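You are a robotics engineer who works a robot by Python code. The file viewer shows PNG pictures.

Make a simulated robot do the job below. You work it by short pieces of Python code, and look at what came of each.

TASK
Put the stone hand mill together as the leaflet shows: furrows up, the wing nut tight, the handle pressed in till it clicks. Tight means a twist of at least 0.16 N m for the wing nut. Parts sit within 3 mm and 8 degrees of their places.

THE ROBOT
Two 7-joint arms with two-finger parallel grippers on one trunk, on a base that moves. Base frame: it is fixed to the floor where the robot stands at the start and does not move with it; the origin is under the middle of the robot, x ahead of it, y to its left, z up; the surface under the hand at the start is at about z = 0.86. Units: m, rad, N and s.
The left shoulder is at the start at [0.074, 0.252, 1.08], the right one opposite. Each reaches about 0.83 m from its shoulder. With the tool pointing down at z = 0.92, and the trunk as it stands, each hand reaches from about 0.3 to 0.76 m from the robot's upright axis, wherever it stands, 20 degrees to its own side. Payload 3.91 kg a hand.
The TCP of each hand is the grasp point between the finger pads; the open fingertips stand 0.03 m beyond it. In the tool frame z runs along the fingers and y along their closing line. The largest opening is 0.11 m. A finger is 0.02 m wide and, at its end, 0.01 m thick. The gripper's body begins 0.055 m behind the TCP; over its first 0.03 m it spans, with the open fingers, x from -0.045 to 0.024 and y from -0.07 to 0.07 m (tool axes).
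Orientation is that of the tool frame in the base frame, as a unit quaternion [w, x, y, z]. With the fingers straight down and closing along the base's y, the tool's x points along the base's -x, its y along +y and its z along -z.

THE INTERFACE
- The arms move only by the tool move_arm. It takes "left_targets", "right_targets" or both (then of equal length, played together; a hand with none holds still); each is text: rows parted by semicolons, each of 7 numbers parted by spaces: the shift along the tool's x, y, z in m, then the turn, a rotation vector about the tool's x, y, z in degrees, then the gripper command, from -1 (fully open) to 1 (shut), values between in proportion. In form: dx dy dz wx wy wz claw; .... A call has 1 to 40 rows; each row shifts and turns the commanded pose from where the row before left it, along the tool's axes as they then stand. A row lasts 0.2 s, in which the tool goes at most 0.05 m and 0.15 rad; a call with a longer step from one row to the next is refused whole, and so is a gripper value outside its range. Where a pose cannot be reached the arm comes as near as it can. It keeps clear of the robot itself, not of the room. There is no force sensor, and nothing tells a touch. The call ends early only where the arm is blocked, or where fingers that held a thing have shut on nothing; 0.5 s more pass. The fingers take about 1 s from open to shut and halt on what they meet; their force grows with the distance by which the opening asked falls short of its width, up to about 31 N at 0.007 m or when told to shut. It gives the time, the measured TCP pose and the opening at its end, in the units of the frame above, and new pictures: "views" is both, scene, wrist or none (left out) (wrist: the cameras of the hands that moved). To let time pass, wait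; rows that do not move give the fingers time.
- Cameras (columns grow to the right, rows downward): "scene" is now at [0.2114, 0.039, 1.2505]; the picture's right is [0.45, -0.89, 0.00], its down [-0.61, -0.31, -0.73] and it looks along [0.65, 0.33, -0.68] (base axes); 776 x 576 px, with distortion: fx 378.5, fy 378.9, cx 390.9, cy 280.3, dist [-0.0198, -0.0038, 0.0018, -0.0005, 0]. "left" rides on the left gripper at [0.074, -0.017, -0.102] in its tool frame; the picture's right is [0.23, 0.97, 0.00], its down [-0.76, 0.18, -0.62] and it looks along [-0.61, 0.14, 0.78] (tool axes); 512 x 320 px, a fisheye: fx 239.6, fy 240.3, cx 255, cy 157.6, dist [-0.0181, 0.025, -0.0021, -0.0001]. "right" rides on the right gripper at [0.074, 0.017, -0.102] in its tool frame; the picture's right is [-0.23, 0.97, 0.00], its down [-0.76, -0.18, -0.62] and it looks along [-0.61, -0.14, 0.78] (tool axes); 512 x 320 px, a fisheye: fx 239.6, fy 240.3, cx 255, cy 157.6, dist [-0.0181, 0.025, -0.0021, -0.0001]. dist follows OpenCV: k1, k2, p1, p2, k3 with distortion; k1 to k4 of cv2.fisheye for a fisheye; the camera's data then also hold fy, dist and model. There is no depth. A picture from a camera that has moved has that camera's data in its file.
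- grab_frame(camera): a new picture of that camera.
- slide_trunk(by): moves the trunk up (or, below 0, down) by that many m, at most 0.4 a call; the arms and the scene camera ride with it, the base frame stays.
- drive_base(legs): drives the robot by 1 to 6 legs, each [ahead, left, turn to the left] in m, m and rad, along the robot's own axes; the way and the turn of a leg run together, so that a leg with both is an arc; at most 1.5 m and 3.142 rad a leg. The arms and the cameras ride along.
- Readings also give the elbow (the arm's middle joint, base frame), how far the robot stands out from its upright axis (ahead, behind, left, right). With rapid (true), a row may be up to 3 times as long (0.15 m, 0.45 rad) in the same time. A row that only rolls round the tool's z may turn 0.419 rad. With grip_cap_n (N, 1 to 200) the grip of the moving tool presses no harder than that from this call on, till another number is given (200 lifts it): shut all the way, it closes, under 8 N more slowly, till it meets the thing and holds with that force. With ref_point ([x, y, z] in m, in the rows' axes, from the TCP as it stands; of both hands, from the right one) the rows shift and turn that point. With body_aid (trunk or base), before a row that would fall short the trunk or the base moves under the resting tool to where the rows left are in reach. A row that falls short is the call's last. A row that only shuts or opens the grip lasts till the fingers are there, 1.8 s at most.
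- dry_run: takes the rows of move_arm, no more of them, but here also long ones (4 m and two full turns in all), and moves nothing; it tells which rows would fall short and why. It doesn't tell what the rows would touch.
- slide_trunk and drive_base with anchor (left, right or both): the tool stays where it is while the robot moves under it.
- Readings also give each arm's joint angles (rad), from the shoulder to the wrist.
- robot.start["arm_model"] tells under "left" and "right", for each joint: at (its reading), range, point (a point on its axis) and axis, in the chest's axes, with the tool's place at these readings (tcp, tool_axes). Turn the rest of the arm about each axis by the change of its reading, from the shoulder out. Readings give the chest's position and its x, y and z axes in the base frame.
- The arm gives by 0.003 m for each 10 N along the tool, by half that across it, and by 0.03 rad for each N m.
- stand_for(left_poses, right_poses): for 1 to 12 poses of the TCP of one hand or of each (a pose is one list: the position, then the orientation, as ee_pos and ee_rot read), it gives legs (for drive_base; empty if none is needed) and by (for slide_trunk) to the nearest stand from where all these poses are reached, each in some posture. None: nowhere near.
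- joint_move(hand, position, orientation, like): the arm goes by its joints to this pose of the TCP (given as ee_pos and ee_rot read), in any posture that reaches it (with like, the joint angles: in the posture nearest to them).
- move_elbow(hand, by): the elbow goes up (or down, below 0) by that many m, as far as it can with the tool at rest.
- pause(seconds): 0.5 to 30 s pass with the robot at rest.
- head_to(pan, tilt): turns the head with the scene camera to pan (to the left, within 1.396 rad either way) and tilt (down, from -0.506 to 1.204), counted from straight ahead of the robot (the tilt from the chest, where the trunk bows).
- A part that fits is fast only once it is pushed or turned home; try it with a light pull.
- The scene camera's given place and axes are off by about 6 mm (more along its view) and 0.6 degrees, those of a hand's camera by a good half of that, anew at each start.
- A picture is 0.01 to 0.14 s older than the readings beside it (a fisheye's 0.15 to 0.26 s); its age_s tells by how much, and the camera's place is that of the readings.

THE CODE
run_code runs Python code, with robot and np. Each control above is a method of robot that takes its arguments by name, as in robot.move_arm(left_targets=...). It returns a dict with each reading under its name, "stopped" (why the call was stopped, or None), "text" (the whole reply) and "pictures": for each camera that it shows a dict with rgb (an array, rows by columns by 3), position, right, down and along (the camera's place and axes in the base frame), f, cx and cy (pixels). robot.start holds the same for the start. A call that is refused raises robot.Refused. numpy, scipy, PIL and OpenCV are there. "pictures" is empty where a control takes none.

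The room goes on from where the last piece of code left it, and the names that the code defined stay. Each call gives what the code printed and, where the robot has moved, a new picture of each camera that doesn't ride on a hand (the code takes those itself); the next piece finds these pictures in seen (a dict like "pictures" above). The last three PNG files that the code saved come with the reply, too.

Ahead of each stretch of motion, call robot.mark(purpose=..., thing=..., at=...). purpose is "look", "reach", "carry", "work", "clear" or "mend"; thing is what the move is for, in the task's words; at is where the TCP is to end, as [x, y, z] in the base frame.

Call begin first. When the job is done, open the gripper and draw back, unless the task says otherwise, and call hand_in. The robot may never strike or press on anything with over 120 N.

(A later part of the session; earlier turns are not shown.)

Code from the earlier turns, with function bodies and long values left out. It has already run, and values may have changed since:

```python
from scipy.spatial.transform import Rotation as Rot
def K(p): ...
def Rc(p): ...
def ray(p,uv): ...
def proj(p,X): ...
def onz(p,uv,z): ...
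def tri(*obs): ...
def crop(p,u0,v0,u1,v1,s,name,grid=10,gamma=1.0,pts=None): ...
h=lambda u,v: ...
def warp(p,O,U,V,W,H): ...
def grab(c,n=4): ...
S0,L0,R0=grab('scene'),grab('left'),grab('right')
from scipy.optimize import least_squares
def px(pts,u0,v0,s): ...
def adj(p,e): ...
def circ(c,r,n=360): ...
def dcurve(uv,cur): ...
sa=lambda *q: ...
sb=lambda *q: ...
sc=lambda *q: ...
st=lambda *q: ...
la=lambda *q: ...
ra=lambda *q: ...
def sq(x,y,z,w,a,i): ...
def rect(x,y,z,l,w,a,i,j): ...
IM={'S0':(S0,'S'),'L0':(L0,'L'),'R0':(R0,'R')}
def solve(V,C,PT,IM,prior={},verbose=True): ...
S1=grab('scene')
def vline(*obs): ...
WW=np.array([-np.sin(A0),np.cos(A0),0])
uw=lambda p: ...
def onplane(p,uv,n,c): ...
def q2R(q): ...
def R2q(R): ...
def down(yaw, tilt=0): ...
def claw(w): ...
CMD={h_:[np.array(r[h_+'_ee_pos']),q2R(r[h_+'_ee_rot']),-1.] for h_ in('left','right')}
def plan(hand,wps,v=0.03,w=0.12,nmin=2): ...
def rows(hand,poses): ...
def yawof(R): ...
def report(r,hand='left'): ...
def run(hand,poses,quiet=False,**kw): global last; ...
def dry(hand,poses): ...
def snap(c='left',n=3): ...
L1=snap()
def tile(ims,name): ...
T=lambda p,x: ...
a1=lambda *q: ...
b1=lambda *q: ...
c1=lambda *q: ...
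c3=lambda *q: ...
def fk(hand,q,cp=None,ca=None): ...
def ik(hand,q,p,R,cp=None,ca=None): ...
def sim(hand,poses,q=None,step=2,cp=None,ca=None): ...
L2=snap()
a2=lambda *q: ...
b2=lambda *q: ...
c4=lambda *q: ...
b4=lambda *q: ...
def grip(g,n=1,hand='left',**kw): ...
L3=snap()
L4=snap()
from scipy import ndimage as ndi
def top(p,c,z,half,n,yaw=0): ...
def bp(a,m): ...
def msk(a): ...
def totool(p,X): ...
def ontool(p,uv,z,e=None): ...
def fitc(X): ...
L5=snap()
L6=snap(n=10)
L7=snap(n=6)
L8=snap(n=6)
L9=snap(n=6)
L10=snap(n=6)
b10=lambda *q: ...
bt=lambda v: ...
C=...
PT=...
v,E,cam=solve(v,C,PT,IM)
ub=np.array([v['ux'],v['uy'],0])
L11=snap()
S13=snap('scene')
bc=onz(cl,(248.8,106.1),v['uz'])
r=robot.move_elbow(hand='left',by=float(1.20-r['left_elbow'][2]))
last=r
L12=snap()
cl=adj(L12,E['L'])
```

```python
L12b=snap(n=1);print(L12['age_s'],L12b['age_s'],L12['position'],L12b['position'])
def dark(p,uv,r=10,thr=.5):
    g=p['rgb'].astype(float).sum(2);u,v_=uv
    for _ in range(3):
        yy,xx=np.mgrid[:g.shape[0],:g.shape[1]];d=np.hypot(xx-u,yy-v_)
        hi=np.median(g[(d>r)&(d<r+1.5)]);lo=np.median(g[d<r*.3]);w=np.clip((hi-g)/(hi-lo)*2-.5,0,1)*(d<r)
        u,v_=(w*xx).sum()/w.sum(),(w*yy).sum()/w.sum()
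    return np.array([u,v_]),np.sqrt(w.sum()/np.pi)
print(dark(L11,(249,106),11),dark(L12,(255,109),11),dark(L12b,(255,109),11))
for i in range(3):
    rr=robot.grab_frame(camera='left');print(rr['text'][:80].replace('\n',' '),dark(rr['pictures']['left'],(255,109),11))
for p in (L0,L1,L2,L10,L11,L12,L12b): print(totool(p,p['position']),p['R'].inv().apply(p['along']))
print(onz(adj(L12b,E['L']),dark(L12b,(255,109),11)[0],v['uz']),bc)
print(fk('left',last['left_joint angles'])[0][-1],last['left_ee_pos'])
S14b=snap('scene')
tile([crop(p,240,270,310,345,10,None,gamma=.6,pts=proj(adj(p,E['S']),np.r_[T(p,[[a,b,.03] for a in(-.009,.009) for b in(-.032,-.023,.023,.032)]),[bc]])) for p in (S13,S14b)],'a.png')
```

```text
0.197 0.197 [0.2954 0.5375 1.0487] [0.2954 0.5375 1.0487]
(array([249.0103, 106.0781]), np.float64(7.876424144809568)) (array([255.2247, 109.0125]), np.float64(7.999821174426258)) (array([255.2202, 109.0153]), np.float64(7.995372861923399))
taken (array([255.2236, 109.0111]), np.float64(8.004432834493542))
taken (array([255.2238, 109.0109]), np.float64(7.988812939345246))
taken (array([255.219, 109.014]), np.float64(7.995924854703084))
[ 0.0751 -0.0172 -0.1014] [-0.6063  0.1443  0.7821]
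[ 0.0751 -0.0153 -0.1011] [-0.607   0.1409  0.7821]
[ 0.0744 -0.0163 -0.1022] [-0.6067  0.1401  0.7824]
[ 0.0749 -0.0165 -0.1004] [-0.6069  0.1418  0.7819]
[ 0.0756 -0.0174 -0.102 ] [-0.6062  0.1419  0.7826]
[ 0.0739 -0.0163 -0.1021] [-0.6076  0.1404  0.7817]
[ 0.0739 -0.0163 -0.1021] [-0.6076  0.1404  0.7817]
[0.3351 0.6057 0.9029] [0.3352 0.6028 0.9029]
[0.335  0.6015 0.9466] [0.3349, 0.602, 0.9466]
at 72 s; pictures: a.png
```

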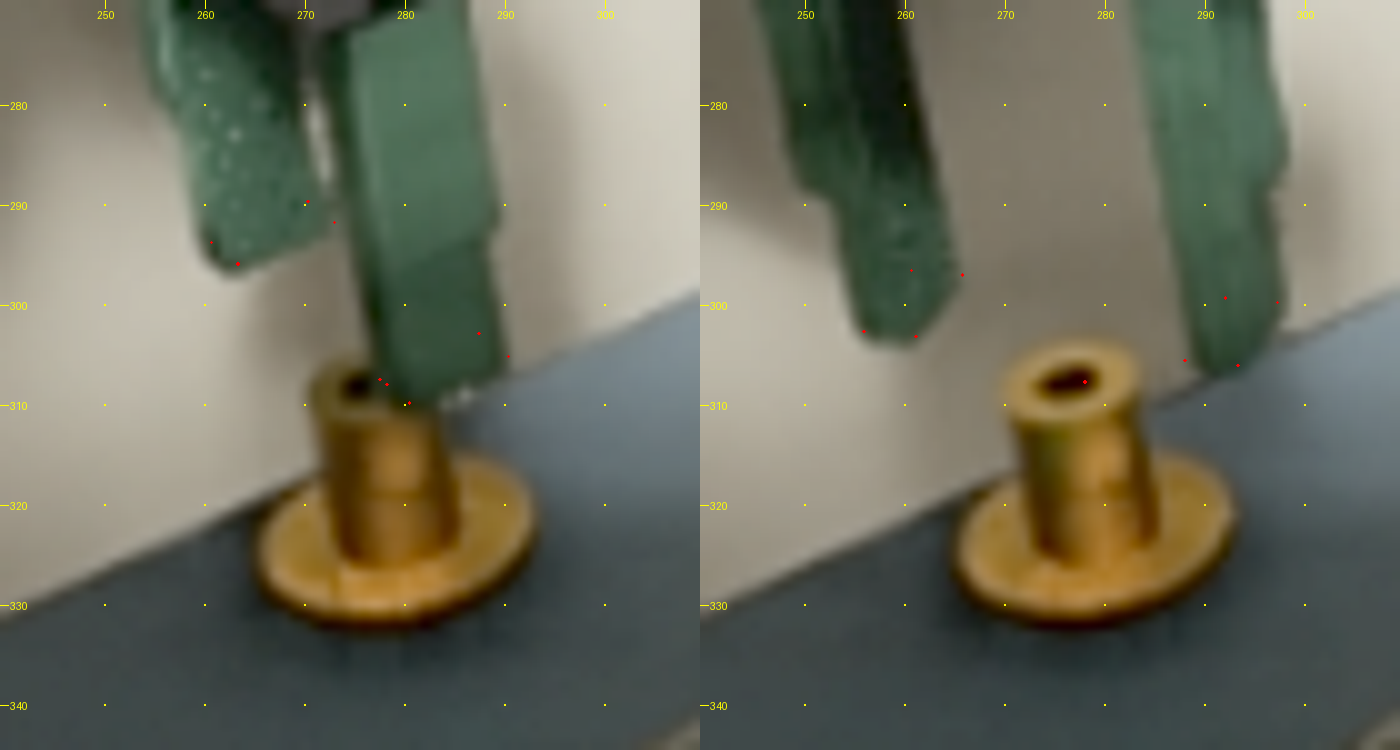

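```python
Ls=[L0,L1,L2,L3,L4,L5,L6,L7,L8,L9,L10,L11,L12]
mp=np.mean([totool(p,p['position']) for p in Ls],0);print(mp,np.std([totool(p,p['position']) for p in Ls],0))
mR=Rot.concatenate([p['R'].inv()*Rot.from_matrix(Rc(p)) for p in Ls]).mean()
print(np.std([(mR.inv()*p['R'].inv()*Rot.from_matrix(Rc(p))).as_rotvec() for p in Ls],0))
LT=dict(L0);LT['position']=mp;LT['right'],LT['down'],LT['along']=mR.as_matrix().T;LT['tcp']=np.zeros(3);LT['R']=Rot.identity()
def fuse(p,a=.5):
    q=dict(p);q['position']=a*p['position']+(1-a)*T(p,mp)
    R=Rot.concatenate([Rot.from_matrix(Rc(p)),p['R']*mR]).mean([a+1e-9,1-a+1e-9]);q['right'],q['down'],q['along']=R.as_matrix().T
    q['R']=R*mR.inv();q['tcp']=q['position']-q['R'].apply(mp);return q
def solve(V,C,PT,IM,prior={},verbose=True):
    keys=list(V);n=len(keys);ims=list(IM)
    sig=np.concatenate([np.array([.0005]*3+[.0012]*3)*(.02 if k=='LT' else 1) for k in ims])
    def un(x):
        v=dict(zip(keys,x[:n]));E={'S':x[n:n+6],'L':x[n+6:n+12],'R':x[n+12:n+18]}
        return v,E,{k:adj(IM[k][0],E[IM[k][1]]+x[n+18+6*i:n+24+6*i]) for i,k in enumerate(ims)}
    def res(x,parts=False):
        v,E,cam=un(x);r=[]
        for k,f,uv in C: r.append(dcurve(uv,proj(cam[k],circ(*f(v),n=120)))/.9)
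        for k,f,uv in PT: r.append((proj(cam[k],f(v))-uv).ravel()/.5)
        if parts: return r
        for k,s in (('S',1),('L',.6),('R',.6)): r.append(E[k]/(s*np.array([.003,.003,.008,.008,.008,.008])))
        r.append(x[n+18:]/sig)
        r.append((x[:n]-x0[:n])/np.array([1. if k.endswith('a') else .05 for k in keys]))
        for k,(m,s) in prior.items(): r.append([(v[k]-m)/s])
        return np.concatenate(r)
    x0=np.r_[[V[k] for k in keys],np.zeros(18+6*len(ims))]
    s=least_squares(res,x0,x_scale=.003,loss='soft_l1',f_scale=3,max_nfev=15)
    sd=np.sqrt(np.diag(np.linalg.inv(s.jac.T@s.jac)))
    v,E,cam=un(s.x)
    if verbose:
        print('cost',s.cost);print(', '.join(f'{k}={v[k]:.4f}({sd[i]*1000:.1f})' for i,k in enumerate(keys)));print(E)
    return v,E,cam
import inspect
def usesT(f): return 'T' in f.__code__.co_names
PT=[e for e in PT if not(e[0][0]=='L' and usesT(e[1]))]
PT+=[('LT',lambda v:[[v['fx'],-.0356,.03],[v['fx'],.0356,.03],[-v['fx'],-.0356,.03],[-v['fx'],.0356,.03]],c1((392,652),(1212,820),(378,825),(1142,990))),
('LT',lambda v:[[v['fx'],-.0549,.03],[v['fx'],.0549,.03]],np.array([h(331,175),h(679,250)])),
('LT',lambda v:[[v['fx'],-.023,.03],[v['fx'],.023,.03]],px([(120,612),(895,778)],205,35,10)),
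('L11',lambda v:[[v['ux'],v['uy'],v['uz']],[v['ux'],v['uy'],v['zt']+.003]],np.array([(249.0,106.1),(249.6,88.3)])),
('L12',lambda v:[[v['ux'],v['uy'],v['uz']],[v['ux'],v['uy'],v['zt']+.003]],np.array([(255.2,109.0),(254.9,90.6)])),
('S14',lambda v:[[v['ux'],v['uy'],v['uz']]],np.array([(276.4,307.7)])),
('L11',lambda v:[sq(v['b3x'],v['b3y'],bt(v),v['hw'],v['b3a'],i) for i in (1,0)],a2((39,170),(61,282))),
]
RAW=dict(L0=L0,L1=L1,L2=L2,L9=L9,L10=L10,L11=L11,L12=L12);IM['S14']=(S14b,'S');IM['LT']=(LT,'L')
for a in (0,1,.5):
    for k in RAW: IM[k]=(fuse(RAW[k],a),'L')
    v2,E2,cam=solve(v,C,PT,IM)
```

```text
[ 0.0747 -0.0162 -0.1016] [0.0006 0.0008 0.0007]
[0.0015 0.0014 0.0014]
cost 143.86163161578992
zt=0.8696(0.7), bx=0.4853(0.5), by=0.5957(0.6), bz=0.9008(0.7), br=0.0805(0.3), hw=0.0317(0.2), ha=0.5072(8.9), tx=0.4109(0.4), ty=0.3747(0.4), tz=0.8957(0.7), tr=0.1042(0.3), sz=0.9796(0.6), shz=0.9640(0.8), ow=0.0286(0.2), oa=0.1687(8.9), oz=0.9114(0.7), fz=0.8874(0.7), rx=0.5578(3.4), ry=-0.0643(1.6), rz=0.9310(3.5), rb=0.8966(3.8), rr=0.0796(0.9), er=0.0273(0.5), yz=0.9382(3.4), yl=0.0987(1.3), yw=0.0237(0.5), ya=0.1359(5.0), kx=0.5627(4.4), ky=-0.1188(2.4), kz=0.9495(4.1), kr=0.0134(0.4), ki=0.0090(0.5), ux=0.3338(0.4), uy=0.6033(0.5), uz=0.9040(0.7), ur=0.0113(0.4), uf=0.0224(0.4), hx=0.5733(1.0), hy=0.3293(0.8), hz=0.9594(1.0), nx=0.5183(0.9), ny=0.2198(0.6), nz=0.8811(1.0), fx=0.0090(0.2), t2x=0.3583(0.5), t2y=0.4015(0.6), o2a=0.1424(21.8), t3x=0.3582(0.6), t3y=0.4006(0.5), b3x=0.3587(0.5), b3y=0.4009(0.4), b3a=0.1433(8.0)
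{'S': array([-0.0031, -0.0026, -0.0029, -0.0022,  0.0068,  0.0038]), 'L': array([-0.0005,  0.0021,  0.0075, -0.0011,  0.0072, -0.0022]), 'R': array([ 0.0005,  0.0024,  0.0008, -0.0061,  0.0018,  0.0039])}
cost 138.83067210020346
zt=0.8697(0.7), bx=0.4853(0.5), by=0.5955(0.6), bz=0.9010(0.7), br=0.0804(0.3), hw=0.0317(0.2), ha=0.5057(8.9), tx=0.4107(0.4), ty=0.3748(0.4), tz=0.8957(0.7), tr=0.1041(0.3), sz=0.9795(0.6), shz=0.9639(0.8), ow=0.0286(0.2), oa=0.1680(8.9), oz=0.9115(0.7), fz=0.8875(0.7), rx=0.5575(3.4), ry=-0.0641(1.5), rz=0.9309(3.5), rb=0.8965(3.8), rr=0.0796(0.9), er=0.0273(0.5), yz=0.9380(3.4), yl=0.0987(1.2), yw=0.0237(0.5), ya=0.1354(5.0), kx=0.5624(4.3), ky=-0.1185(2.4), kz=0.9493(4.1), kr=0.0134(0.4), ki=0.0090(0.5), ux=0.3338(0.4), uy=0.6030(0.5), uz=0.9040(0.7), ur=0.0113(0.4), uf=0.0224(0.4), hx=0.5731(1.0), hy=0.3294(0.8), hz=0.9593(1.0), nx=0.5175(0.9), ny=0.2197(0.6), nz=0.8818(1.0), fx=0.0090(0.2), t2x=0.3582(0.5), t2y=0.4015(0.6), o2a=0.1420(21.8), t3x=0.3578(0.6), t3y=0.4001(0.5), b3x=0.3584(0.5), b3y=0.4003(0.4), b3a=0.1422(7.9)
{'S': array([-0.0035, -0.0022, -0.0028, -0.0018,  0.0073,  0.0041]), 'L': array([-0.0004,  0.0019,  0.0074, -0.0024,  0.0065, -0.0021]), 'R': array([ 0.0006,  0.0022,  0.0009, -0.0056,  0.0018,  0.004 ])}
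cost 139.37336270446949
zt=0.8697(0.7), bx=0.4853(0.5), by=0.5956(0.6), bz=0.9009(0.7), br=0.0805(0.3), hw=0.0317(0.2), ha=0.5063(8.9), tx=0.4108(0.4), ty=0.3748(0.4), tz=0.8957(0.7), tr=0.1042(0.3), sz=0.9795(0.6), shz=0.9639(0.8), ow=0.0286(0.2), oa=0.1683(8.9), oz=0.9115(0.7), fz=0.8874(0.7), rx=0.5577(3.4), ry=-0.0642(1.5), rz=0.9309(3.5), rb=0.8966(3.8), rr=0.0796(0.9), er=0.0273(0.5), yz=0.9381(3.4), yl=0.0987(1.2), yw=0.0237(0.5), ya=0.1356(5.0), kx=0.5625(4.3), ky=-0.1187(2.4), kz=0.9494(4.1), kr=0.0134(0.4), ki=0.0090(0.5), ux=0.3338(0.4), uy=0.6032(0.5), uz=0.9040(0.7), ur=0.0113(0.4), uf=0.0224(0.4), hx=0.5732(1.0), hy=0.3293(0.8), hz=0.9594(1.0), nx=0.5179(0.9), ny=0.2198(0.6), nz=0.8814(1.0), fx=0.0090(0.2), t2x=0.3582(0.5), t2y=0.4015(0.6), o2a=0.1422(21.8), t3x=0.3580(0.6), t3y=0.4004(0.5), b3x=0.3585(0.5), b3y=0.4006(0.4), b3a=0.1427(7.9)
{'S': array([-0.0033, -0.0024, -0.0029, -0.002 ,  0.0071,  0.004 ]), 'L': array([-0.0005,  0.002 ,  0.0074, -0.0017,  0.0068, -0.0021]), 'R': array([ 0.0005,  0.0023,  0.0008, -0.0058,  0.0017,  0.004 ])}
at 72 s; pictures: none, as the robot has not moved
```

```python
v,E=v2,E2;CT=adj(LT,E['L'])
def intool(uv,z): return onz(CT,uv,z)
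ps=plan('left',[([v['ux']+.0002,v['uy']-.0002,.912],None,None)],v=.012)
print(dry('left',ps)['text'])
r=run('left',ps)
L13=snap();print('bush in tool',intool(dark(L13,proj(adj(L13,E['L']),[v['ux'],v['uy'],v['uz']]),14)[0],L13['tcp'][2]-v['uz']))
r=grip(1,grip_cap_n=14)
L14=snap();S15=snap('scene')
d14=dark(L14,proj(adj(L14,E['L']),[v['ux'],v['uy'],v['uz']]),14);zb=(fuse(L14)['tcp'][2]+fuse(L13)['tcp'][2])/2-v['uz'];print(d14,intool(d14[0],zb))
crop(L14,195,70,315,190,8,'b.png',gamma=.7,pts=proj(CT,np.r_[circ(intool(d14[0],zb),v['ur'],30),circ(intool(d14[0],zb)+[0,0,v['uz']-v['zt']-.003],v['uf'],40)]))
```

```text
every row is in reach
t 73.1 stop None pos [0.3336 0.6028 0.9095] err mm [-0.3799 -0.1871 -2.5   ] roterr deg [0.06 0.15 0.06] w 0.0461
   q [-1.068, 1.337, 1.66, 1.838, -1.548, 1.62, -2.307] elbow uw [0.119  0.5727 1.0887] chest [0.0568, 0.0001, 1.0909] out [0.48, 0.307, 0.661, 0.325]
bush in tool [ 0.0019 -0.0001  0.0055]
t 74.9 stop None pos [0.3335 0.6028 0.9095] err mm [-0.4799 -0.1871 -2.5   ] roterr deg [0.06 0.15 0.06] w 0.0214
   q [-1.068, 1.335, 1.66, 1.838, -1.548, 1.62, -2.307] elbow uw [0.119  0.5727 1.0887] chest [0.0568, 0.0001, 1.0909] out [0.479, 0.307, 0.661, 0.325]
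(array([252.5035, 138.9341]), np.float64(9.615178603591458)) [0.0001 0.0002 0.0063]
at 75 s; pictures: scene, b.png
```

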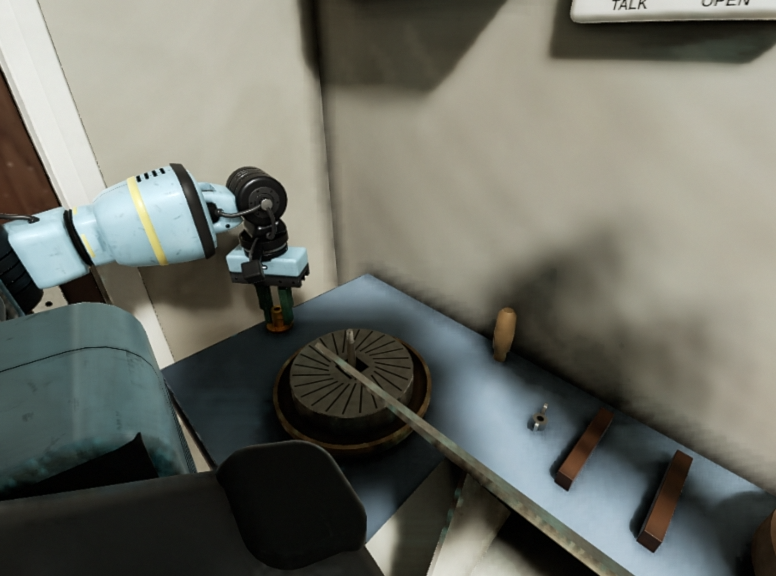

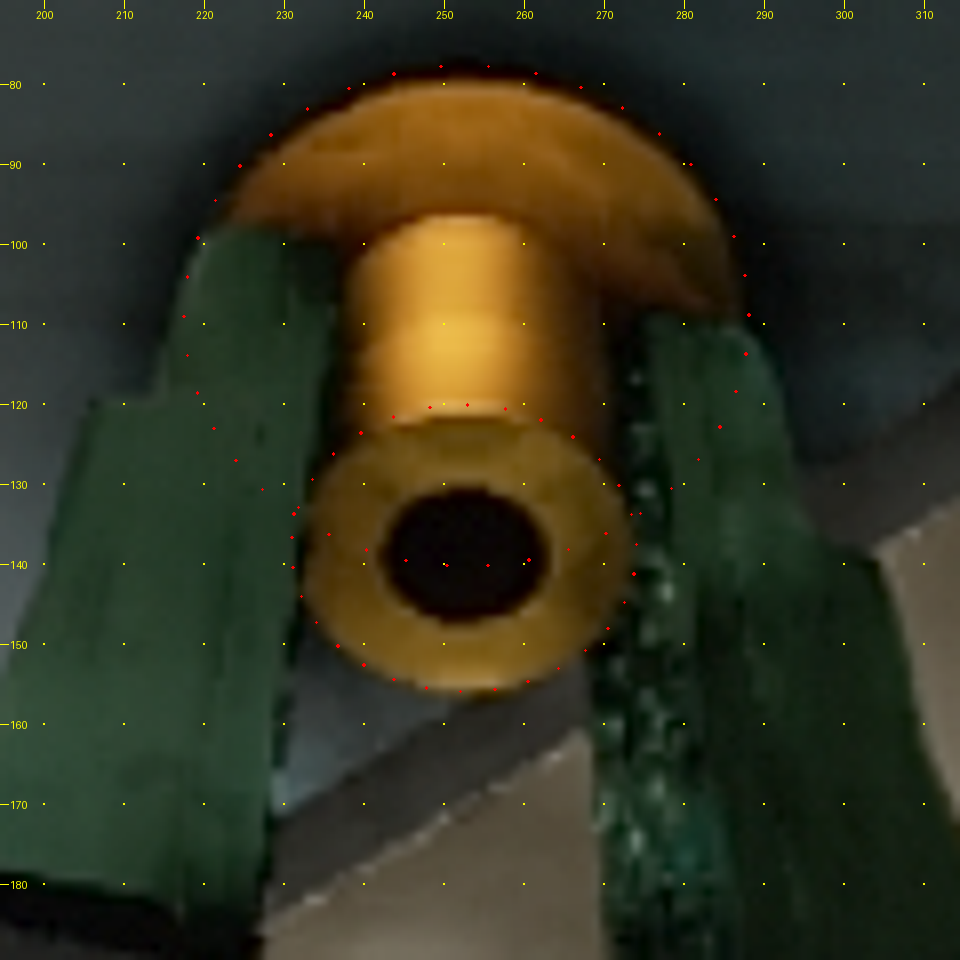

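```python
sp=np.array([v['t3x'],v['t3y'],0]);p0=CMD['left'][0].copy()
robot.mark(purpose='carry',thing='brass bush',at=[sp[0],sp[1],.96])
ps=plan('left',[(p0+[.003,-.02,.06],down(.72),None),([.352,.46,1.034],down(.3),None),(sp+[0,0,1.028],down(.146),None)])
print(dry('left',ps)['text']);sim('left',ps,step=3)
r=run('left',ps)
L15=snap();S16=snap('scene')
def stone_shift(ref,cur,z,c,rmin=.035,rmax=.078):
    # apparent shift of the mill in cur against ref, from the furrows
    n=360;half=.09;ims=[];m=np.ones((n,n),bool)
    for p in (ref,cur):
        q=adj(fuse(p),E['L']);a=top(q,c,z,half,n).astype(float)
        f=ndi.gaussian_filter(p['rgb'].astype(float),(2,2,0));bad=(f[...,1]>f[...,0]*1.1+1)|(f[...,2]<f[...,0]*.45)
        bad=ndi.binary_dilation(ndi.binary_opening(bad,iterations=3),iterations=7);bad[160:]=True
        q2=dict(q);q2['rgb']=np.repeat((~bad*255).astype(np.uint8)[...,None],3,2);m&=top(q2,c,z,half,n)[...,0]>250
        g=np.log(a.sum(2)+20);ims.append((ndi.gaussian_filter(g,1.5)-ndi.gaussian_filter(g,6)).astype(np.float32))
    yy,xx=np.mgrid[:n,:n];rr=np.hypot(yy-(n-1)/2,xx-(n-1)/2)*2*half/(n-1);m&=(rr>rmin)&(rr<rmax);m=ndi.binary_erosion(m,iterations=6)
    Y,X=yy[m]-(n-1)/2,xx[m]-(n-1)/2;A=ims[0][m];A=(A-A.mean())/A.std()
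    def f(x):
        B=ndi.map_coordinates(ims[1],[Y+x[0]+x[2]*X/100+(n-1)/2,X+x[1]-x[2]*Y/100+(n-1)/2],order=1).astype(float);return (B-B.mean())/B.std()-A
    best=min(((np.sum(f([a,b,0])**2),a,b) for a in range(-8,9,2) for b in range(-8,9,2)))
    from scipy.optimize import minimize
    s=minimize(lambda x:np.mean(f(x)**2),[best[1]+.1,best[2]+.1,.1],method='Powell')
    k=2*half/(n-1);return np.array([-s.x[0]*k,-s.x[1]*k,0]),1-s.fun/2
spref=onz(adj(fuse(L10),E['L']),(252.4,107.4),v['sz'])
def spin_now(p):
    d,c=stone_shift(L10,p,bt(v),spref);q=fuse(p);X=totool(q,spref+d);print('shift',d*1e3,'corr',round(c,2),'spindle in tool mm',X*1e3);return X
X=spin_now(L15)
d15=dark(L15,d14[0],14);print('bush',intool(d15[0],zb)*1e3)
crop(L15,0,0,512,320,3,'a.png',grid=20,gamma=.7)
```

```text
every row is in reach
0 [-1.06  1.34  1.68  1.84 -1.54  1.65 -2.31] e0.000 elbow [0.121 0.571 1.085] wrist [0.427 0.54  1.109]
3 [-0.98  1.4   1.83  1.89 -1.48  1.86 -2.34] e0.000 elbow [0.138 0.57  1.087] wrist [0.426 0.508 1.177]
6 [-0.91  1.53  1.91  2.04 -1.36  1.98 -2.29] e0.000 elbow [0.18  0.564 1.092] wrist [0.423 0.423 1.221]
9 [-0.9   1.67  1.92  2.17 -1.28  1.95 -2.22] e0.000 elbow [0.225 0.552 1.098] wrist [0.418 0.344 1.22 ]
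10 [-0.91  1.68  1.92  2.18 -1.28  1.94 -2.21] e0.000 elbow [0.229 0.55  1.099] wrist [0.418 0.337 1.218]
t 77.6 stop None pos [0.3583 0.3995 1.0286] err mm [ 0.3146 -0.877   0.6   ] roterr deg [-0.11 -0.12  0.12] w 0.0214
   q [-0.684, 1.677, 1.689, 2.185, -1.264, 1.916, -2.218] elbow uw [0.2251 0.5521 1.1048] chest [0.0573, 0.0001, 1.0902] out [0.479, 0.308, 0.648, 0.325]
shift [ 0.6157 -0.4755  0.    ] corr 0.99 spindle in tool mm [ 0.0946  0.3994 48.8337]
bush [0.0814 0.2258 6.3015]
at 78 s; pictures: scene, a.png
```

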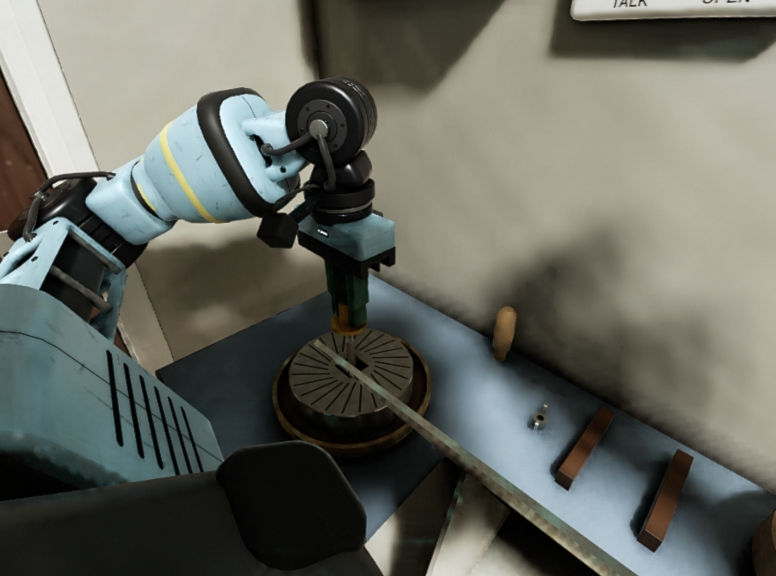

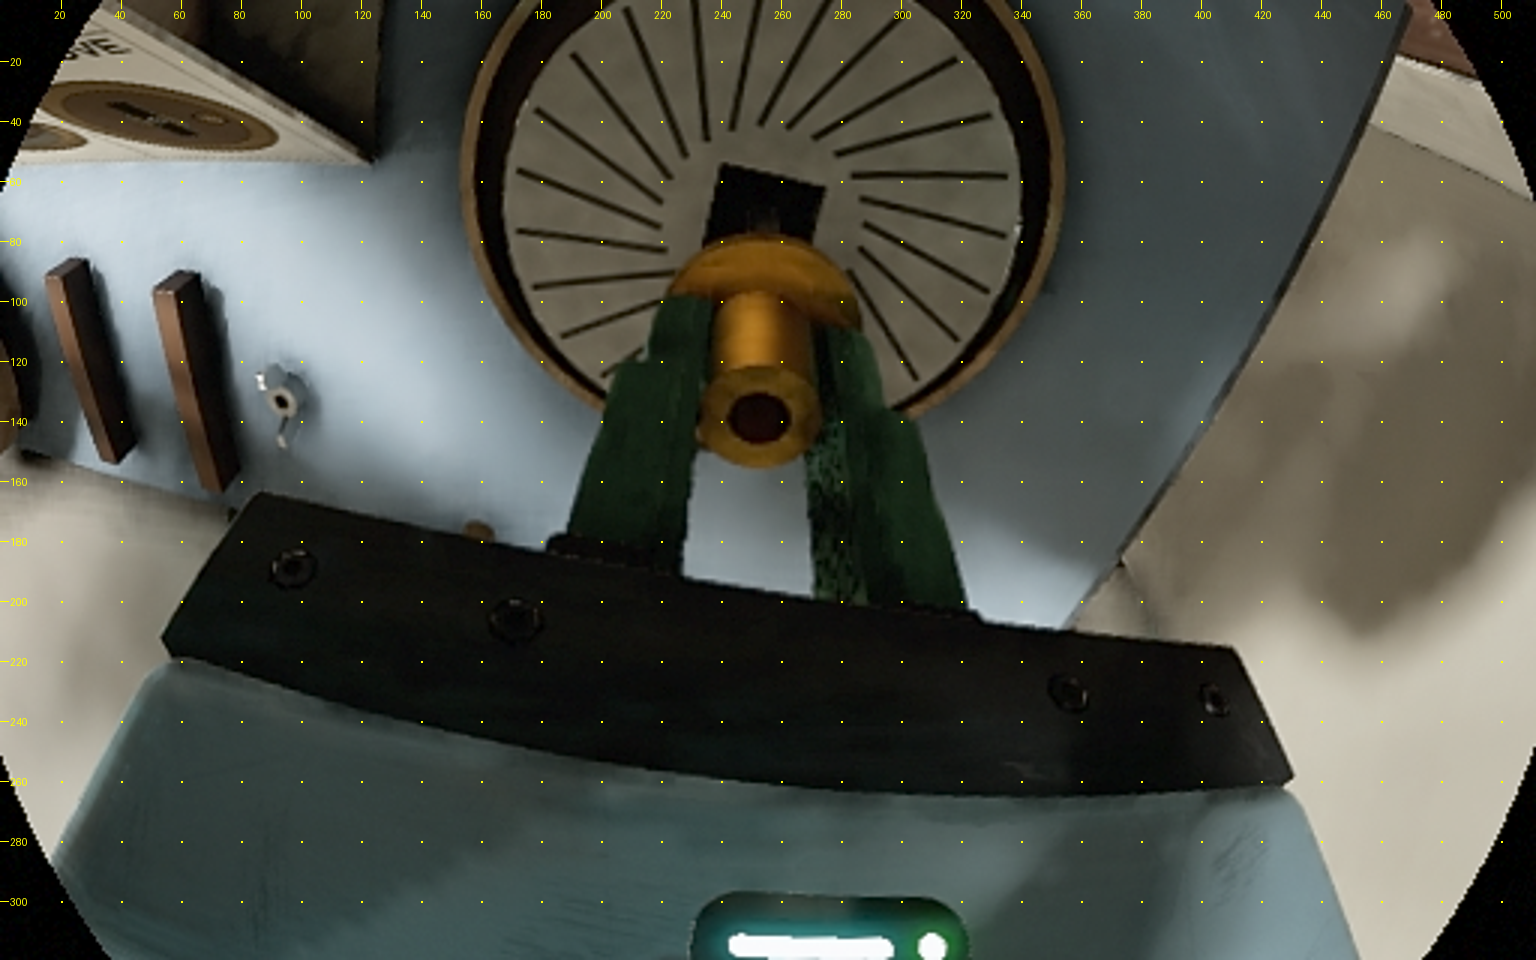

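```python
p0=CMD['left'][0].copy()
r=run('left',plan('left',[(p0+[0,-.0004,-.032],None,None)],v=.007))
L16=snap(n=1);d=dark(L16,d14[0],14);print(d)
if np.linalg.norm(d[0]-d15[0])<1.5 and r['left_ee_pos'][2]-CMD['left'][0][2]<.002:
    r=run('left',plan('left',[([p0[0],p0[1]-.0004,.9595],None,None)],v=.01))
    L16=snap(n=2)
S17=snap('scene')
crop(L16,0,0,512,320,3,'a.png',grid=20,gamma=.6)
crop(S17,260,270,440,465,6,'c.png',grid=10,gamma=.6)
```

```text
t 79.2 stop None pos [0.3581 0.3991 0.9954] err mm [ 0.1146 -0.877  -0.6   ] roterr deg [-0.11 -0.01  0.01] w 0.0214
   q [-0.723, 1.641, 1.627, 2.229, -1.328, 1.838, -2.232] elbow uw [0.2174 0.5554 1.0952] chest [0.0573, -0.0, 1.0902] out [0.48, 0.308, 0.65, 0.325]
(array([252.1234, 138.24  ]), np.float64(9.068515429064744))
t 80.5 stop None pos [0.3576 0.4004 0.962 ] err mm [-0.3854  0.423   2.5   ] roterr deg [-0.11 -0.01  0.12] w 0.0214
   q [-0.766, 1.613, 1.557, 2.26, -1.405, 1.752, -2.246] elbow uw [0.2085 0.5547 1.0927] chest [0.0572, -0.0002, 1.0903] out [0.479, 0.308, 0.651, 0.325]
at 81 s; pictures: scene, a.png, c.png
```

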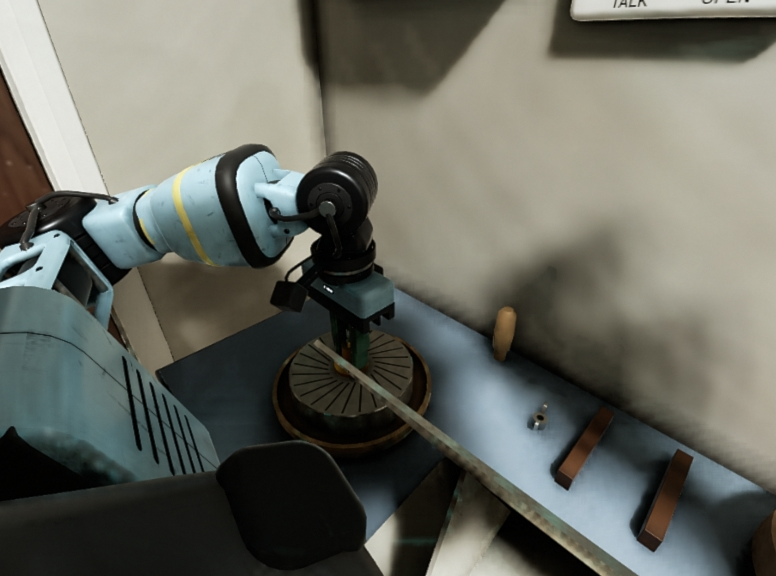

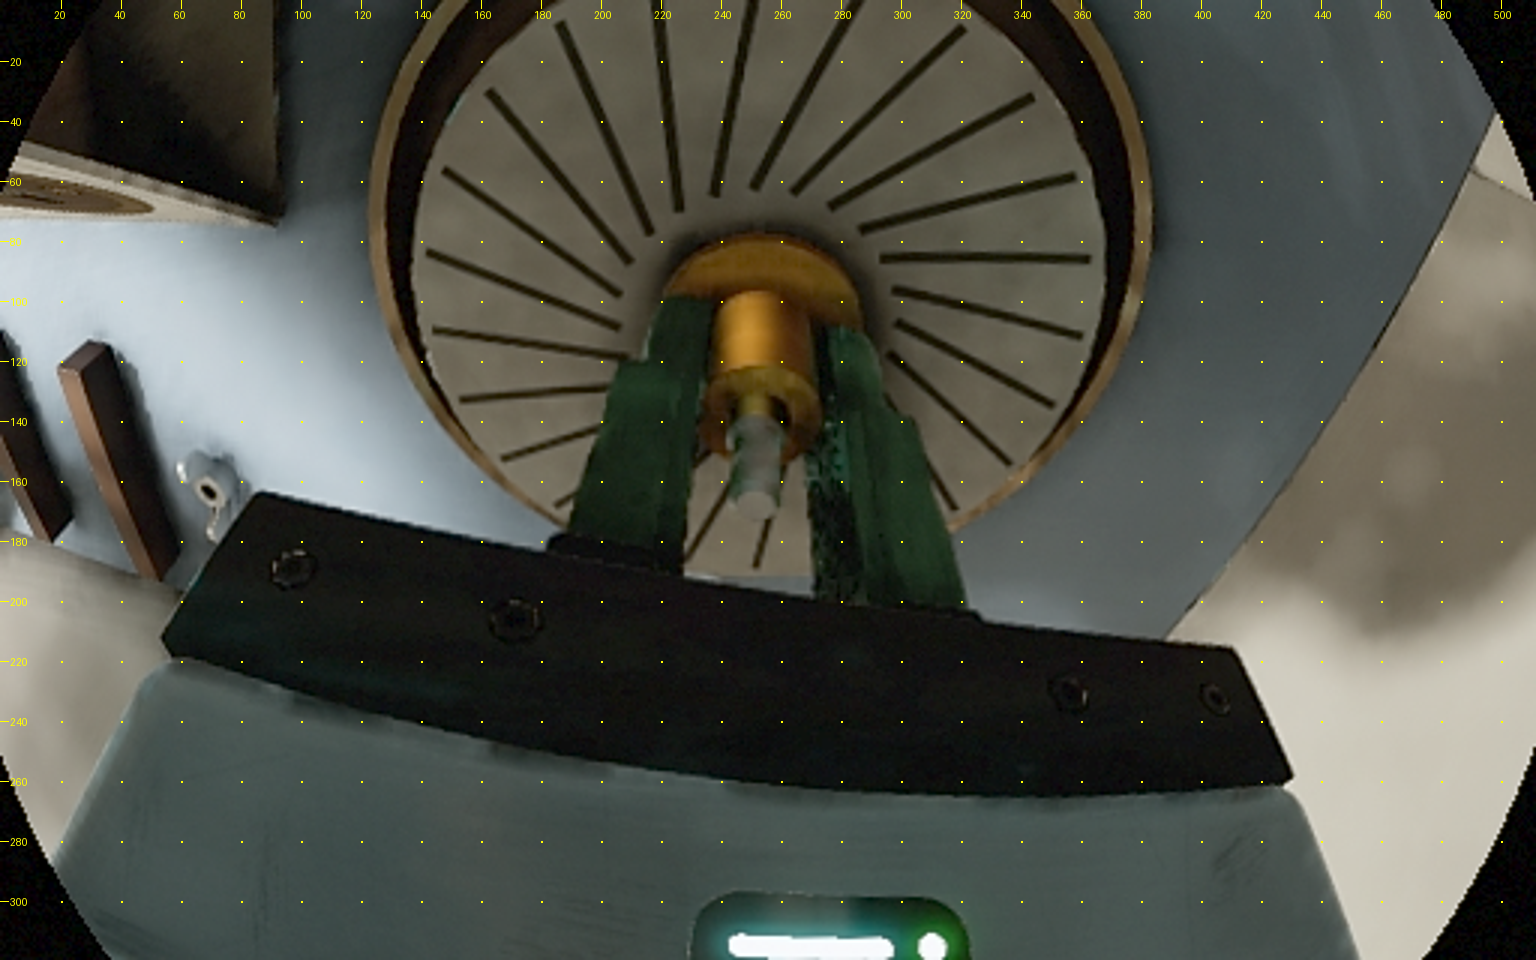

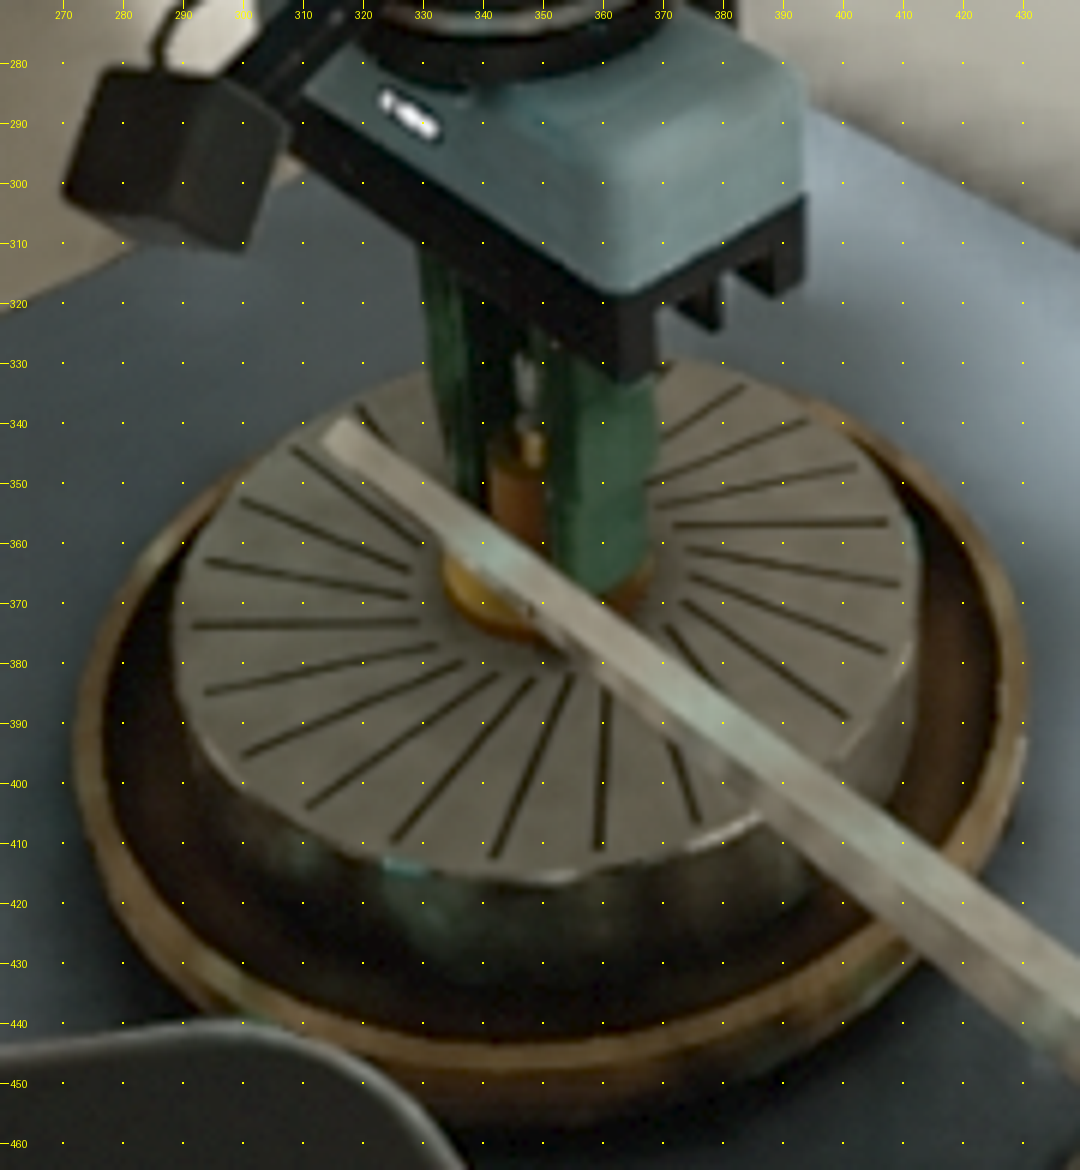

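```python
p0=CMD['left'][0].copy();R_=CMD['left'][1]
pr=plan('right',[([.43,-.34,1.20],down(-.25,.35),None)],v=.04)
print(len(pr),dry('right',pr)['text']);sim('right',pr,step=3)
print(robot.stand_for(left_poses=[[v['rx'],v['ry'],.95]+R2q(down(v['ya'])),[v['rx'],v['ry'],1.06]+R2q(down(v['ya']))])['text'])
```

```text
12 every row is in reach
0 [ 2.59  0.11 -1.24  1.37 -1.15  2.01 -1.7 ] e0.000 elbow [ 0.32  -0.317  1.24 ] wrist [ 0.426 -0.063  1.381]
3 [ 2.61  0.39 -1.25  1.63 -1.15  2.01 -1.68] e0.000 elbow [ 0.289 -0.405  1.239] wrist [ 0.393 -0.152  1.383]
6 [ 2.67  0.7  -1.3   1.81 -1.18  2.01 -1.77] e0.000 elbow [ 0.226 -0.488  1.231] wrist [ 0.356 -0.253  1.382]
9 [ 2.75  0.99 -1.38  1.89 -1.28  2.01 -1.96] e0.000 elbow [ 0.151 -0.546  1.208] wrist [ 0.32  -0.352  1.38 ]
11 [ 2.78  1.06 -1.4   1.89 -1.32  2.01 -2.03] e0.000 elbow [ 0.132 -0.557  1.2  ] wrist [ 0.31  -0.379  1.378]
legs: [[0.075, -0.075, 0.0]]
by: 0.1
at 81 s; pictures: scene
```

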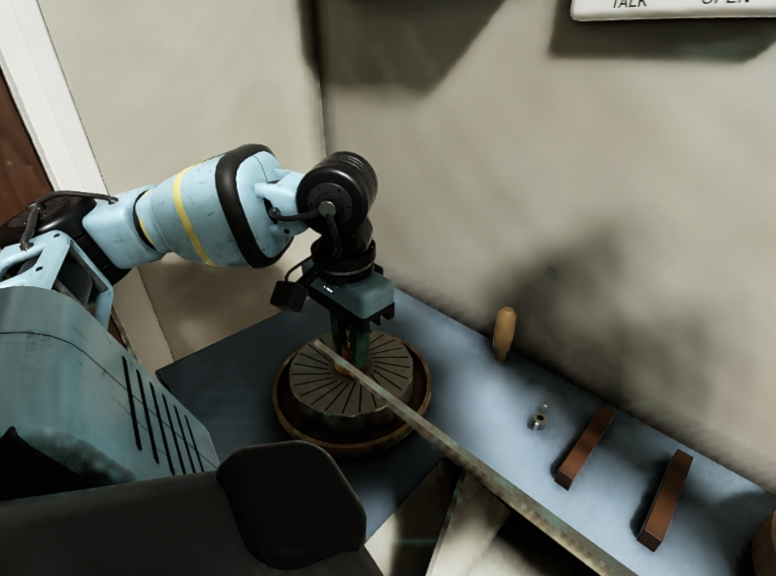

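```python
rp=np.array([v['rx'],v['ry'],0])
ps=plan('left',[(p0+[0,0,.1],None,None),([.50,.25,1.07],None,None),(rp+[0,0,1.06],down(v['ya']),None),(rp+[0,0,.95],None,None)],v=.04)
print(len(ps),dry('left',ps)['text']);sim('left',ps,step=3)
for z in (.95,1.0,1.06):
    print(z,robot.stand_for(left_poses=[[v['rx'],v['ry'],z]+R2q(down(v['ya']))])['text'])
print('both ends left',robot.stand_for(left_poses=[[v['rx'],v['ry'],z]+R2q(down(v['ya'])) for z in(.95,1.0)]+[[sp[0],sp[1],z]+R2q(down(v['ya'])) for z in(.97,1.05)])['text'])
print('both ends right',robot.stand_for(right_poses=[[v['rx'],v['ry'],z]+R2q(down(v['ya'])) for z in(.95,1.0)]+[[sp[0],sp[1],z]+R2q(down(v['ya'])) for z in(.97,1.05)])['text'])
print(last['text'])
```

```text
26 left hand would fall short: row 14, 15, 16, 17, 18, 19, 20 (row 14: joint 2 at its end (1 is at the shoulder); short by 0.023 m and 0.0 rad; another posture of the arm reaches the last pose; with body_aid the robot looks for a place from which the rows are in reach)
0 [-0.76  1.61  1.56  2.26 -1.4   1.76 -2.25] e0.000 elbow [0.21  0.556 1.091] wrist [0.418 0.337 1.154]
3 [-0.65  1.68  1.66  2.18 -1.26  1.92 -2.22] e0.000 elbow [0.226 0.55  1.106] wrist [0.418 0.337 1.22 ]
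6 [-0.61  1.81  1.69  2.08 -1.21  1.97 -2.17] e0.000 elbow [0.26  0.534 1.126] wrist [0.437 0.316 1.255]
9 [-0.66  2.19  1.64  1.82 -1.26  1.87 -2.07] e0.000 elbow [0.355 0.454 1.16 ] wrist [0.515 0.21  1.26 ]
12 [-0.68  2.5   1.63  1.63 -1.27  1.81 -1.96] e0.000 elbow [0.406 0.366 1.178] wrist [0.541 0.101 1.26 ]
15 [-0.66  2.57  1.57  1.72 -1.26  1.46 -1.83] e0.753 elbow [0.411 0.346 1.186] wrist [0.51  0.059 1.242]
18 [-0.7   2.57  1.57  1.81 -1.31  1.2  -1.75] e1.454 elbow [0.415 0.345 1.175] wrist [0.492 0.049 1.217]
21 [-0.79  2.57  1.57  1.84 -1.4   1.15 -1.72] e1.510 elbow [0.423 0.344 1.149] wrist [0.493 0.045 1.177]
24 [-0.93  2.57  1.57  1.86 -1.53  1.12 -1.71] e1.479 elbow [0.429 0.343 1.108] wrist [0.496 0.042 1.119]
25 [-0.94  2.57  1.57  1.86 -1.54  1.12 -1.71] e1.478 elbow [0.43  0.343 1.105] wrist [0.497 0.042 1.115]
0.95 legs: [[0.0, -0.15, 0.0]]
by: 0.0
1.0 legs: [[0.075, -0.075, 0.0]]
by: 0.1
1.06 legs: [[0.075, -0.075, 0.0]]
by: 0.1
both ends left legs: [[0.075, -0.075, 0.0]]
by: 0.1
both ends right legs: [[0.0, 0.3, 0.0]]
by: 0.0
time: 80.5
left_ee_pos: [0.3576, 0.4004, 0.962]
left_ee_rot: [0.0, -0.074, 0.997, -0.001]
left_gripper_width: 0.0214
left_joint angles: [-0.766, 1.613, 1.557, 2.26, -1.405, 1.752, -2.246]
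left_elbow: [0.1163, 0.5811, 1.0927]
right_ee_pos: [0.431, 0.014, 1.1915]
right_ee_rot: [0.001, 0.0, 1.0, 0.0]
right_gripper_width: 0.11
right_joint angles: [2.588, 0.089, -1.237, 1.347, -1.152, 2.005, -1.709]
right_elbow: [0.3664, -0.25, 1.2399]
left joints allow a turn about the tool's z of: [0.698, -5.236]
trunk travel left (down, up): [-0.344, 0.17]
robot x, y, heading: [0.003, 0.0024, 0.005]
stands out: [0.479, 0.308, 0.651, 0.325]
chest position: [0.0572, -0.0002, 1.0903]
chest axes: [[0.8558, 0.0001, -0.5173], [0.0, 1.0, 0.0002], [0.5173, -0.0002, 0.8558]]
head pan, tilt: [0.949, 0.55]
at 81 s; pictures: scene
```

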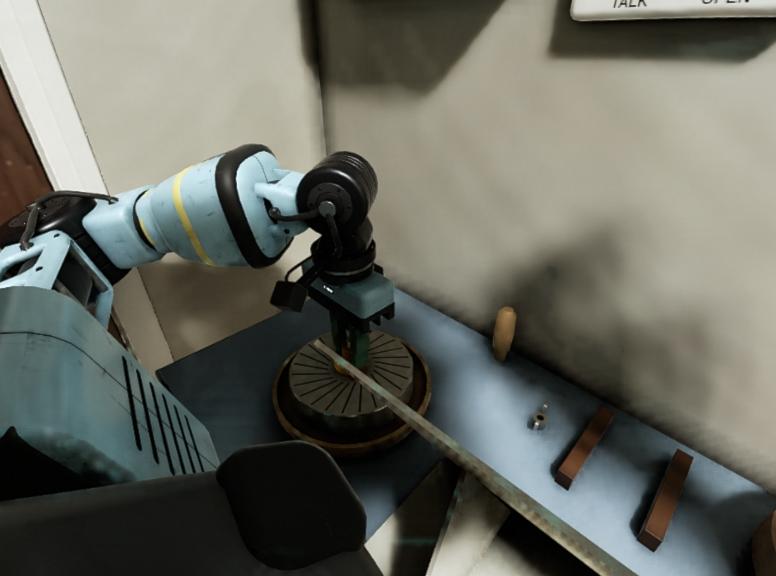

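```python
robot.mark(purpose='clear',thing='brass bush',at=[p0[0],p0[1],1.012])
r=grip(claw(.04),grip_cap_n=200)
pr=plan('right',[([.44,-.33,1.195],down(-.25,.40),None)],v=.04)
pl=plan('left',[([p0[0],p0[1],1.012],None,None)],v=.012)
pl=pl+[pl[-1]]*(len(pr)-len(pl))
r=robot.move_arm(left_targets=rows('left',pl),right_targets=rows('right',pr));last=r
CMD['left']=list(pl[-1]);CMD['right']=list(pr[-1]);report(r);report(r,'right')
L17=snap();S18=snap('scene')
robot.mark(purpose='reach',thing='runner stone',at=[v['rx'],v['ry'],.95])
r=robot.slide_trunk(by=0.12);last=r;print(r['text'])
crop(L17,0,0,512,320,3,'a.png',grid=20,gamma=.6)
```

```text
t 81.1 stop None pos [0.3579 0.4005 0.9587] err mm [-0.0854  0.523  -0.8   ] roterr deg [-0.11 -0.01  0.12] w 0.0403
   q [-0.768, 1.611, 1.553, 2.264, -1.408, 1.749, -2.246] elbow uw [0.2095 0.5547 1.0897] chest [0.0573, -0.0, 1.0902] out [0.48, 0.308, 0.651, 0.325]
t 83.8 stop None pos [0.3574 0.4004 1.0132] err mm [-0.5854  0.423   1.2   ] roterr deg [-0.11 -0.01  0.12] w 0.0403
   q [-0.67, 1.653, 1.621, 2.211, -1.295, 1.876, -2.227] elbow uw [0.2184 0.5532 1.1039] chest [0.0582, 0.0004, 1.0916] out [0.475, 0.307, 0.649, 0.597]
t 83.8 stop None pos [ 0.4397 -0.3306  1.196 ] err mm [-0.3 -0.6  1. ] roterr deg [-0.03  0.03  0.02] w 0.11
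   q [2.683, 1.04, -1.307, 1.92, -1.393, 2.005, -2.002] elbow uw [ 0.1443 -0.5541  1.194 ] chest [0.0582, 0.0004, 1.0916] out [0.475, 0.307, 0.649, 0.597]
time: 85.8
left_ee_pos: [0.3586, 0.3997, 1.1311]
left_ee_rot: [0.0, -0.074, 0.997, -0.001]
left_gripper_width: 0.0403
left_joint angles: [-0.079, 1.822, 0.641, 2.114, -1.255, 1.642, -2.313]
left_elbow: [0.1032, 0.5706, 1.2879]
right_ee_pos: [0.4415, -0.3296, 1.3137]
right_ee_rot: [0.197, 0.121, 0.973, -0.026]
right_gripper_width: 0.11
right_joint angles: [2.351, 0.988, -1.244, 1.84, -1.492, 2.004, -2.054]
right_elbow: [0.2237, -0.5119, 1.3062]
trunk travel left (down, up): [-0.464, 0.05]
robot x, y, heading: [0.003, 0.0024, 0.005]
stands out: [0.476, 0.28, 0.645, 0.589]
chest position: [0.0235, 0.0001, 1.2138]
chest axes: [[0.9483, 0.0, -0.3173], [0.0, 1.0, -0.0001], [0.3173, 0.0001, 0.9483]]
head pan, tilt: [0.949, 0.55]
at 86 s; pictures: scene, a.png
```

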